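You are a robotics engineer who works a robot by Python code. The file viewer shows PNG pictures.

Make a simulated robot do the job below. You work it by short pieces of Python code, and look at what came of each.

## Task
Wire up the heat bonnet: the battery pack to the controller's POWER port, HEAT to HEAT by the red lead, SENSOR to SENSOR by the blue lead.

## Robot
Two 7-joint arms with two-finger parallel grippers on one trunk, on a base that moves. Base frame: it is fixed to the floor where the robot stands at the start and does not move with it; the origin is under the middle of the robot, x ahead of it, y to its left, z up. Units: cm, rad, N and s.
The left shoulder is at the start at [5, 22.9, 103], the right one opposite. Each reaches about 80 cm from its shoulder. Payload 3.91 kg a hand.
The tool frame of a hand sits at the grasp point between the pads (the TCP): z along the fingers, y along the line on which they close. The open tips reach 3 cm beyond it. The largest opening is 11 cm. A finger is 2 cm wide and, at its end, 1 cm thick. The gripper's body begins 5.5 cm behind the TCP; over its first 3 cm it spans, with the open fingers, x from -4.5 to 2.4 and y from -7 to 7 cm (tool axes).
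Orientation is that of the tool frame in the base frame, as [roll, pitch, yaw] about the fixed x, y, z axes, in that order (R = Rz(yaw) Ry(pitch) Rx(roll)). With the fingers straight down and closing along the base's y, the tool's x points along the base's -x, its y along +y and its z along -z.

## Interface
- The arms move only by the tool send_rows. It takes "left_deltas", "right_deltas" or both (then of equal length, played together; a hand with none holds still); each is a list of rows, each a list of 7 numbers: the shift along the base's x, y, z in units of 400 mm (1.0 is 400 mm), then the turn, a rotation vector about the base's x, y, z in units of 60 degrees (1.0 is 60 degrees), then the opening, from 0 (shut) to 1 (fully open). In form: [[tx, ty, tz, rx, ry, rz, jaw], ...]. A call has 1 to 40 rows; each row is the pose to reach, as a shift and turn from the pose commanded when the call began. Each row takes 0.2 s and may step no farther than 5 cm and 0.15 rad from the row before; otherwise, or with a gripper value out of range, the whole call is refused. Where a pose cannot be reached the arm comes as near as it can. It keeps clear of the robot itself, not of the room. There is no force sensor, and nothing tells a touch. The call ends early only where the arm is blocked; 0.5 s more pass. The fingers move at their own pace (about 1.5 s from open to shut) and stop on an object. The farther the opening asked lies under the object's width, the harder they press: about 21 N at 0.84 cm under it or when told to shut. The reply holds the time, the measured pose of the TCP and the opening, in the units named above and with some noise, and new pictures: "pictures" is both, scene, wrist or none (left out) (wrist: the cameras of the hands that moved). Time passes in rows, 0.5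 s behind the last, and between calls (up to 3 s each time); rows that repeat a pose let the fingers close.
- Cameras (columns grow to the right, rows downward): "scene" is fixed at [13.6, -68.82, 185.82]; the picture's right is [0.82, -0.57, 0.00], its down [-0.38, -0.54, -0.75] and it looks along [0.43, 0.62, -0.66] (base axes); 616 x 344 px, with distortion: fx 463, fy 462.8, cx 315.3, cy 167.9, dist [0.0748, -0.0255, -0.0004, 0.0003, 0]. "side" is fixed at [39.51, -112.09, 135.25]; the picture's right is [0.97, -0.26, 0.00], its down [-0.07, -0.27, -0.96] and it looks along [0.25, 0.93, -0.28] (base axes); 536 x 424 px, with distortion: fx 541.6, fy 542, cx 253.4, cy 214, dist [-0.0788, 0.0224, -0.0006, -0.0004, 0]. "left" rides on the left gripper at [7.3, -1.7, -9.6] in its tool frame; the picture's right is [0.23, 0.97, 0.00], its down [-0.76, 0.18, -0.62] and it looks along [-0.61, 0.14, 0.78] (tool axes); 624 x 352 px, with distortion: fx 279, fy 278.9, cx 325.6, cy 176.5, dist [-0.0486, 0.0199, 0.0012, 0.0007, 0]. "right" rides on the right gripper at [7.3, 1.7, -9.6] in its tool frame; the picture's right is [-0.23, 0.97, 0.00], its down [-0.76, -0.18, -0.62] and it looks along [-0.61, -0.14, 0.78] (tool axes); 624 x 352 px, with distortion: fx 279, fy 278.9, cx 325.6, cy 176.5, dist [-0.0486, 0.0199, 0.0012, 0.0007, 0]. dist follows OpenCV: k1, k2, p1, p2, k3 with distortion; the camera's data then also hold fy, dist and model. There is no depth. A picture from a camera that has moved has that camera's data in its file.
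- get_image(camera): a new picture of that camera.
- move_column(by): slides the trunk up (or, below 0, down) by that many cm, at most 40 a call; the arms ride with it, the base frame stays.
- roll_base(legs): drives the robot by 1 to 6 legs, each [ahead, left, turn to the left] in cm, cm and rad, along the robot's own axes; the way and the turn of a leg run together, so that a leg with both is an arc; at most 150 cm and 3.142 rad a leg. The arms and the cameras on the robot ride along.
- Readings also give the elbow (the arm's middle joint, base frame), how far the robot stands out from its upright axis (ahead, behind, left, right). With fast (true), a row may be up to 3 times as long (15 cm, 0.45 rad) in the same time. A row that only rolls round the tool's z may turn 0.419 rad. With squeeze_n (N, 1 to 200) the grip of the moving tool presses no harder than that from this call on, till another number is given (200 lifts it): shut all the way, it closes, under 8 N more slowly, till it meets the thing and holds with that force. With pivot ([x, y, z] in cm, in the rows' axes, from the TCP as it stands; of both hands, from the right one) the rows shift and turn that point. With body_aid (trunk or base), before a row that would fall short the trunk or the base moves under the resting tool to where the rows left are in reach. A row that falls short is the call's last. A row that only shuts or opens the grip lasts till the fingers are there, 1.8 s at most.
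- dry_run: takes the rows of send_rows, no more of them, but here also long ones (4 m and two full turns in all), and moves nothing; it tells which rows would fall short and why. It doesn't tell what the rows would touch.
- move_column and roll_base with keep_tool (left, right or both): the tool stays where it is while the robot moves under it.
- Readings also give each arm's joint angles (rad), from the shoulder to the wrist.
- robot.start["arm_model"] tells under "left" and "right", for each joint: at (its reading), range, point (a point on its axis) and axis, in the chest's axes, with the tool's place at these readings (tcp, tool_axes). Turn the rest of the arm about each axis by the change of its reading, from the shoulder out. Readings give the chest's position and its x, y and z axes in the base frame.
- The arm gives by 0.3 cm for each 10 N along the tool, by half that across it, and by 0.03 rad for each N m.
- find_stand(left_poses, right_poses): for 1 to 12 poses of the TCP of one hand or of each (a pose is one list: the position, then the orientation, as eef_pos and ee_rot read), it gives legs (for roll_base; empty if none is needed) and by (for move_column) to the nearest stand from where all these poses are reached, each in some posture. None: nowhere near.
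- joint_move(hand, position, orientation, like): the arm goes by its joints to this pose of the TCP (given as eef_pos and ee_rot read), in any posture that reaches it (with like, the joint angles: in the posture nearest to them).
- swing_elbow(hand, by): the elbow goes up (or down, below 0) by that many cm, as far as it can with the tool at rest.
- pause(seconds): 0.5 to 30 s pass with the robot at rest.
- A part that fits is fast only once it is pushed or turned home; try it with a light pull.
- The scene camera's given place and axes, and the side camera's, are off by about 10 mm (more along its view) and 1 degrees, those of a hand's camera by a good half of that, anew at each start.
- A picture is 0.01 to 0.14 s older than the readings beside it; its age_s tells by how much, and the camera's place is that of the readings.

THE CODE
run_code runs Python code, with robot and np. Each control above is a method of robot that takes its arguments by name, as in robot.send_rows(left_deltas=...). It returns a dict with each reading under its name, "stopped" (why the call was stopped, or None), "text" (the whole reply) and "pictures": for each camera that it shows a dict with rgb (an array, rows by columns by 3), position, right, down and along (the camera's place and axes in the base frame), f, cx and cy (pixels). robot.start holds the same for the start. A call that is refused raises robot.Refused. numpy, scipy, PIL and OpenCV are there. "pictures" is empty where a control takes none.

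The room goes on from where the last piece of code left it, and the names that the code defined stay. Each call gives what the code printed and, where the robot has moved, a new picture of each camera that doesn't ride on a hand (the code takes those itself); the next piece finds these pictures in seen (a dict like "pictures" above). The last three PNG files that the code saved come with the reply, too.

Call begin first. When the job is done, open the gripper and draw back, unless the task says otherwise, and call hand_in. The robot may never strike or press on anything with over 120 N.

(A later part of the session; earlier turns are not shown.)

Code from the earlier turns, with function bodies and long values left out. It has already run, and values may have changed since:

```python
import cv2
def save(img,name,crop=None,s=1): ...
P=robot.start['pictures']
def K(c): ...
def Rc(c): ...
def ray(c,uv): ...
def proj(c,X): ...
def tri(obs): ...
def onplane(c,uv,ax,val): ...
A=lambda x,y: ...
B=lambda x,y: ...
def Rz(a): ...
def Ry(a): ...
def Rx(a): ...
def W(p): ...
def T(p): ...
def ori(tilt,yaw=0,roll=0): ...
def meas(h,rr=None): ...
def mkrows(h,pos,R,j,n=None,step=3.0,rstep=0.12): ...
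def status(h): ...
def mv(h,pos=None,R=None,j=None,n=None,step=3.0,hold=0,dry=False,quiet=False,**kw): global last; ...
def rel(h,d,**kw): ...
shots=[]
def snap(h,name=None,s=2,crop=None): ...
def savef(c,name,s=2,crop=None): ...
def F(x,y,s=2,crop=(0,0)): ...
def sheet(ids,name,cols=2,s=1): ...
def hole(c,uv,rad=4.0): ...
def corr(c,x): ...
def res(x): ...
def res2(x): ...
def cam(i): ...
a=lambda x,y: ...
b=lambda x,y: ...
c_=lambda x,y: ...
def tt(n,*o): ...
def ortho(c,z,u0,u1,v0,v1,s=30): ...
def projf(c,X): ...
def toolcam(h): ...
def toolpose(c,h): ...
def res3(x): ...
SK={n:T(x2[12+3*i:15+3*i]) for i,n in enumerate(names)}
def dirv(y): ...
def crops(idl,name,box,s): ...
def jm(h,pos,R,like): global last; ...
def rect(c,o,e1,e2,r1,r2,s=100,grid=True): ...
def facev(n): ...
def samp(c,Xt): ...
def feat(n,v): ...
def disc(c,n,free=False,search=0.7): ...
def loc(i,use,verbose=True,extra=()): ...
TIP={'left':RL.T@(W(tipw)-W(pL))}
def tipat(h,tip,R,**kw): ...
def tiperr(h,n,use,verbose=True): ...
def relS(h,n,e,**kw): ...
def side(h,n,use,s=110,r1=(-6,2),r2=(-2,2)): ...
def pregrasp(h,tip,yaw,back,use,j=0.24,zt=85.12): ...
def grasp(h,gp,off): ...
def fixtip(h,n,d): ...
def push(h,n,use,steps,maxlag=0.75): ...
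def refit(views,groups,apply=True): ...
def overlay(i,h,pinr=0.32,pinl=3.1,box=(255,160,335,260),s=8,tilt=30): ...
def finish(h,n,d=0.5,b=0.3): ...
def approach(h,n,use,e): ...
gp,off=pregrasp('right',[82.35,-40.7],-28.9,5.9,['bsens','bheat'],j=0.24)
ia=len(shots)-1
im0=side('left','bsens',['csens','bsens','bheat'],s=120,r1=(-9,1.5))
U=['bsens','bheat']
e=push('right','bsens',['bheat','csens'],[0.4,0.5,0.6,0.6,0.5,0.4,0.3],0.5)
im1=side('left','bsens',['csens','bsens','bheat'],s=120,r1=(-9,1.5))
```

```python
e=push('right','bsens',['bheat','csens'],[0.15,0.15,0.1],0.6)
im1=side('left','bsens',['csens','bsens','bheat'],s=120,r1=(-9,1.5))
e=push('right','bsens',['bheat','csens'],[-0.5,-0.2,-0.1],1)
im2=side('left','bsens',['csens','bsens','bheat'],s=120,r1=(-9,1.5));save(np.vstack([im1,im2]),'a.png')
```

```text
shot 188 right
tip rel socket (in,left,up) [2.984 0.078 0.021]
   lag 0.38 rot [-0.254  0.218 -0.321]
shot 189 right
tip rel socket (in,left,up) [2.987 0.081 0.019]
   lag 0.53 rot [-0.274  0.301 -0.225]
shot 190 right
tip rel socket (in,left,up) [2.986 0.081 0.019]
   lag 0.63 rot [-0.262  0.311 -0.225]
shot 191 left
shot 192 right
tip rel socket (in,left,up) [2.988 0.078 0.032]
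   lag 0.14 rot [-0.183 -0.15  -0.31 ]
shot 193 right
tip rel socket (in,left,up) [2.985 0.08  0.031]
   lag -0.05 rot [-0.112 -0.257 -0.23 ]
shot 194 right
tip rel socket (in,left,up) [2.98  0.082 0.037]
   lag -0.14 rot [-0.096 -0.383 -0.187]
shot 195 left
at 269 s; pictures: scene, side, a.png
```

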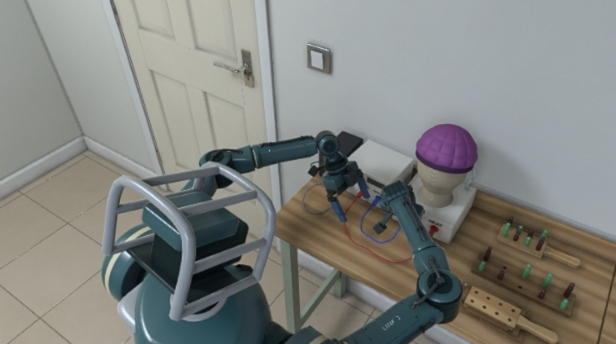

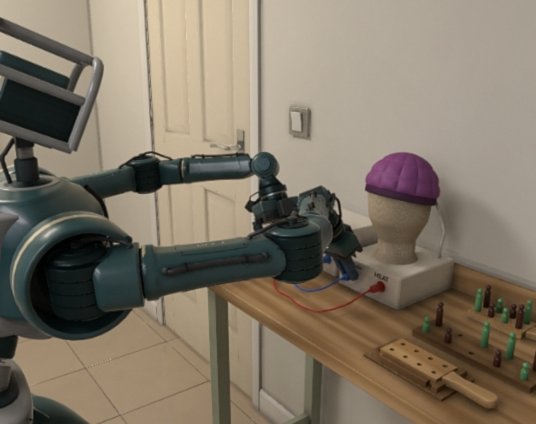

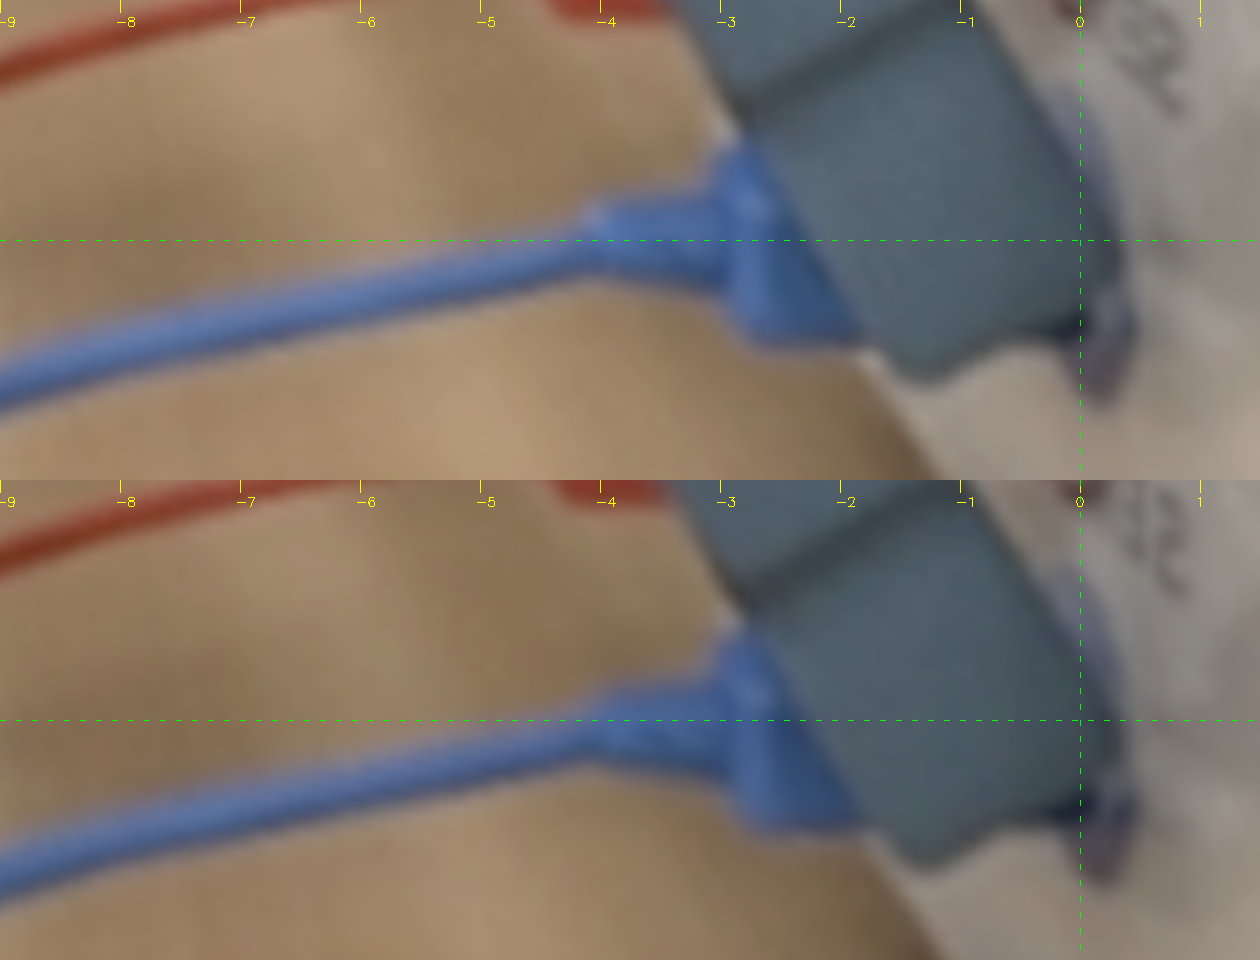

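```python
finish('right','bsens',0.55,0.35)
ims=[side('left','bsens',['csens','bsens','bheat'],s=75)];j0=len(shots)-1
mv('right',[66,-48,102],ori(30,15),j=1,quiet=True)
mv('left',[74.8,-28.3,91.5],ori(28,-90),hold=2,quiet=True)
ims.append(side('left','bheat',['bsens','bheat'],s=75))
mv('left',[75,-10,92],ori(27,-90),hold=2,quiet=True)
ims.append(side('left','csens',['csens','bsens','pow'],s=75))
mv('left',[75,-3,92],ori(27,-90),hold=2,quiet=True)
ims.append(side('left','cheat',['csens','cheat','pow'],s=75))
mv('left',[70,-3,99],ori(27,-60),quiet=True)
mv('left',[58,0,108],ori(25,-15),quiet=True)
mv('right',[70,-34,98],ori(30,75),quiet=True)
mv('right',[75,-27.5,91.5],ori(28,90),hold=2,quiet=True)
ims.append(side('right','pow',['csens','cheat','pow'],s=75))
mv('right',[75,-19,91.5],ori(28,90),hold=2,quiet=True)
ims.append(side('right','bat',['bat','csens','cheat'],s=75))
save(np.vstack([np.hstack(ims[k:k+2]) for k in(0,2,4)]),'a.png')
mv('right',[70,-28,99],ori(30,60),quiet=True)
mv('right',[60,-26,104],ori(20,5),hold=2,quiet=True);savef(snap('right'),'b.png')
```

```text
right T [ 73.646 -35.497  94.49 ] err [-0.133 -0.068  0.057] rerr(deg) [-0.168 -0.177  0.125] w 2.99 q [1.744, 0.543, -1.614, 1.627, 1.26, -1.339, 1.068] elb [ 48.211 -61.575 109.53 ]
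shot 196 left
shot 197 left
shot 198 left
shot 199 left
shot 200 right
shot 201 right
shot 202 right
at 293 s; pictures: scene, side, a.png, b.png
```

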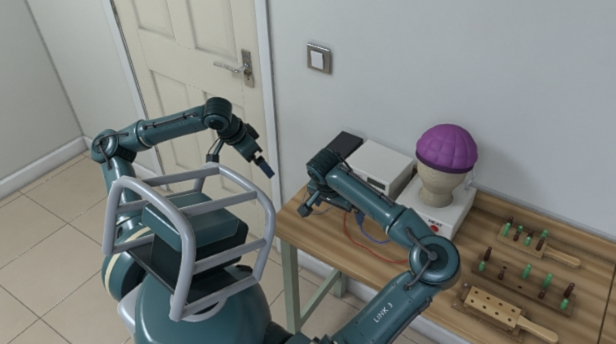

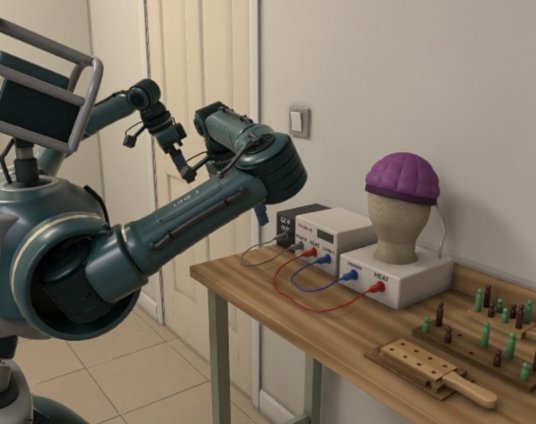

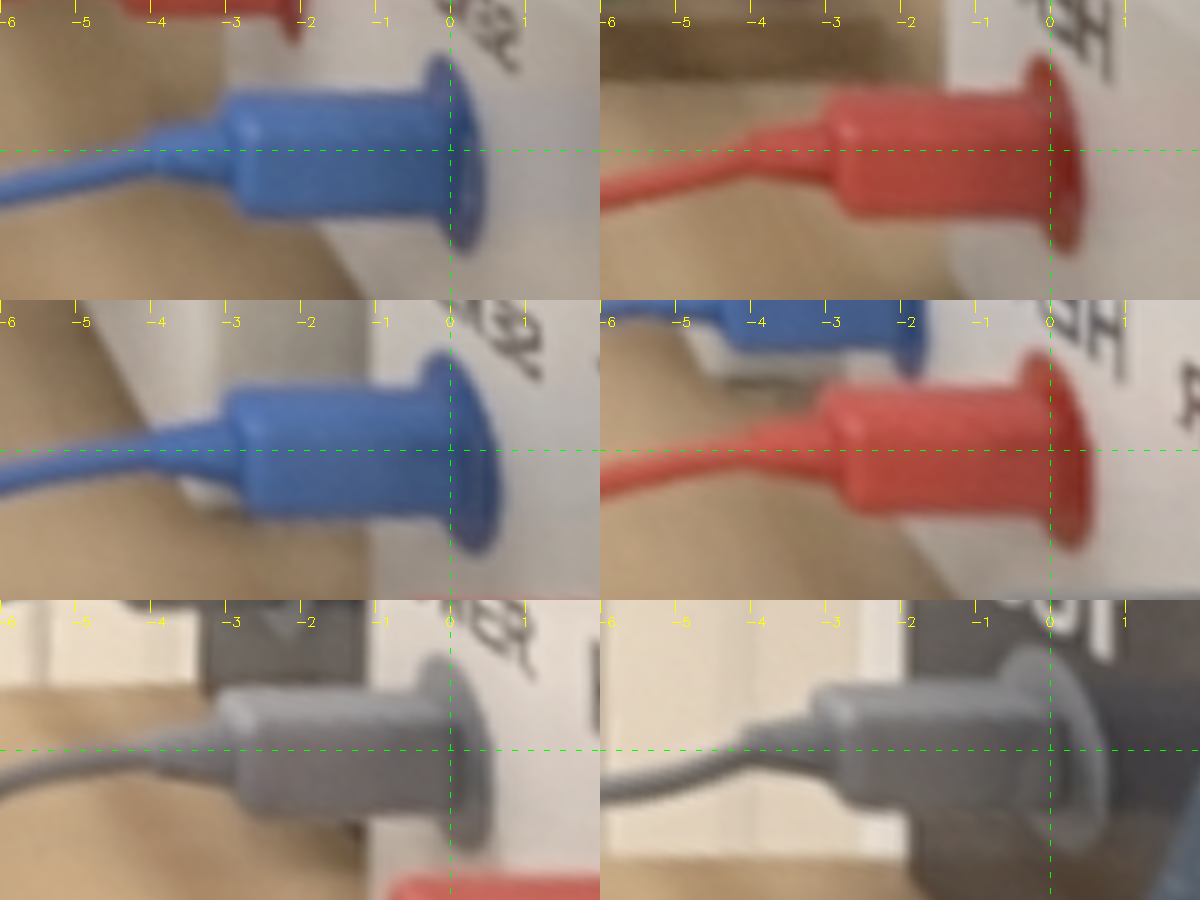

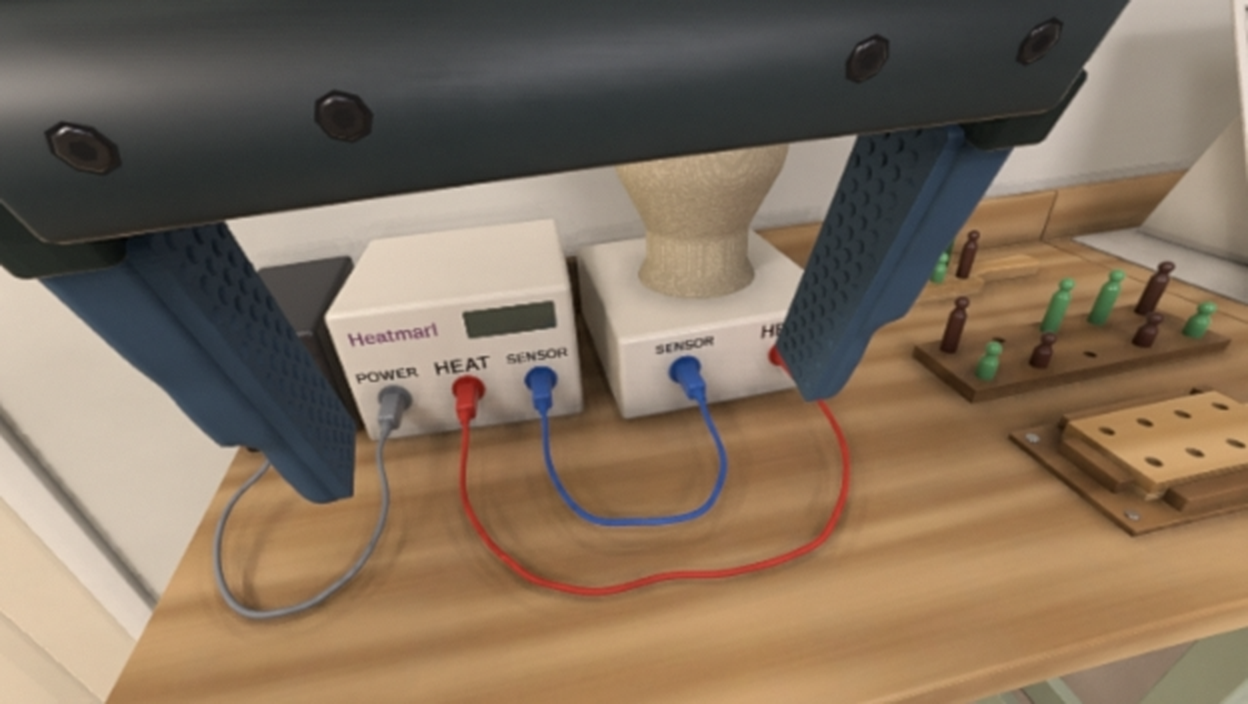

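```python
mv('right',[54,-38,112],ori(15,0))
last=robot.pause(seconds=2)
c=robot.get_image(camera='side')['pictures']['side']
save(np.vstack([P['side']['rgb'][140:400,180:536],c['rgb'][140:400,180:536]]),'a.png',None,2.5)
```

```text
right T [ 54.001 -37.872 111.82 ] err [ 0.001  0.128 -0.18 ] rerr(deg) [-0.033 -0.069  0.082] w 11.0 q [2.239, 0.675, -1.473, 1.876, 1.99, -1.799, 1.264] elb [ 40.82  -65.086 120.24 ]
at 297 s; pictures: scene, side, a.png
```

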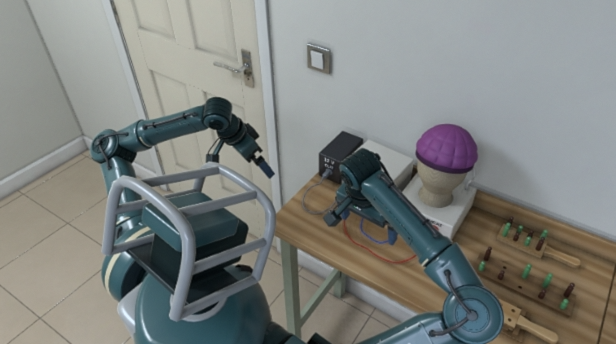

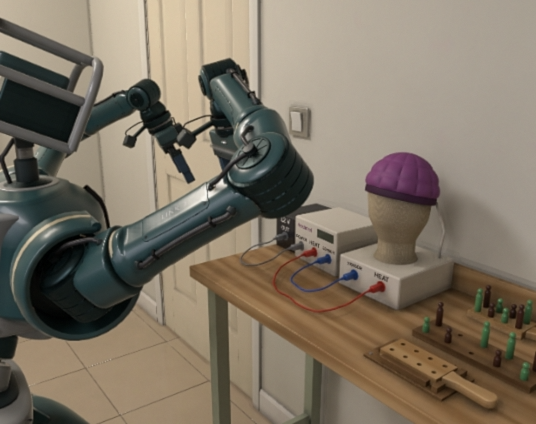

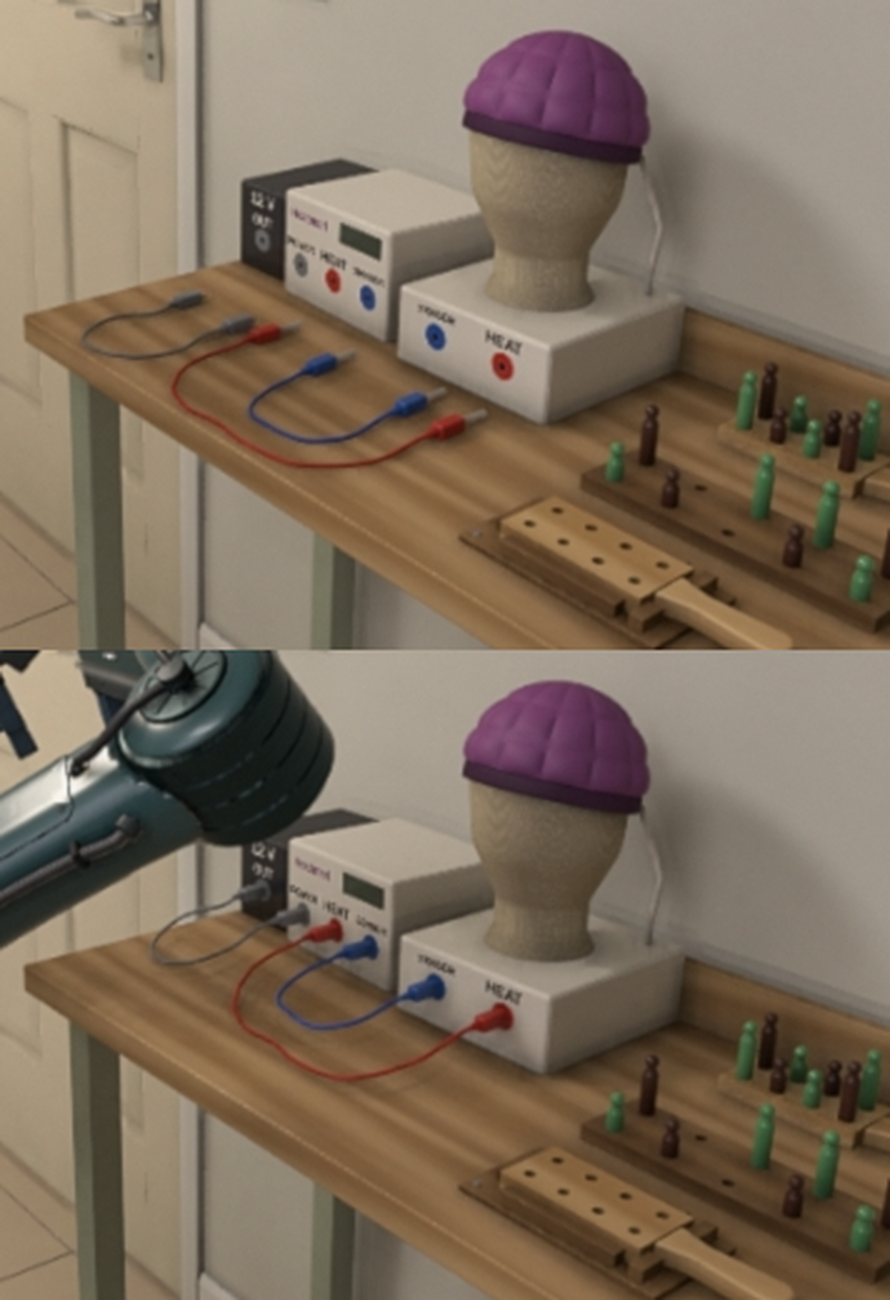

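Request:
hand_in()

```text
Handed in.
```

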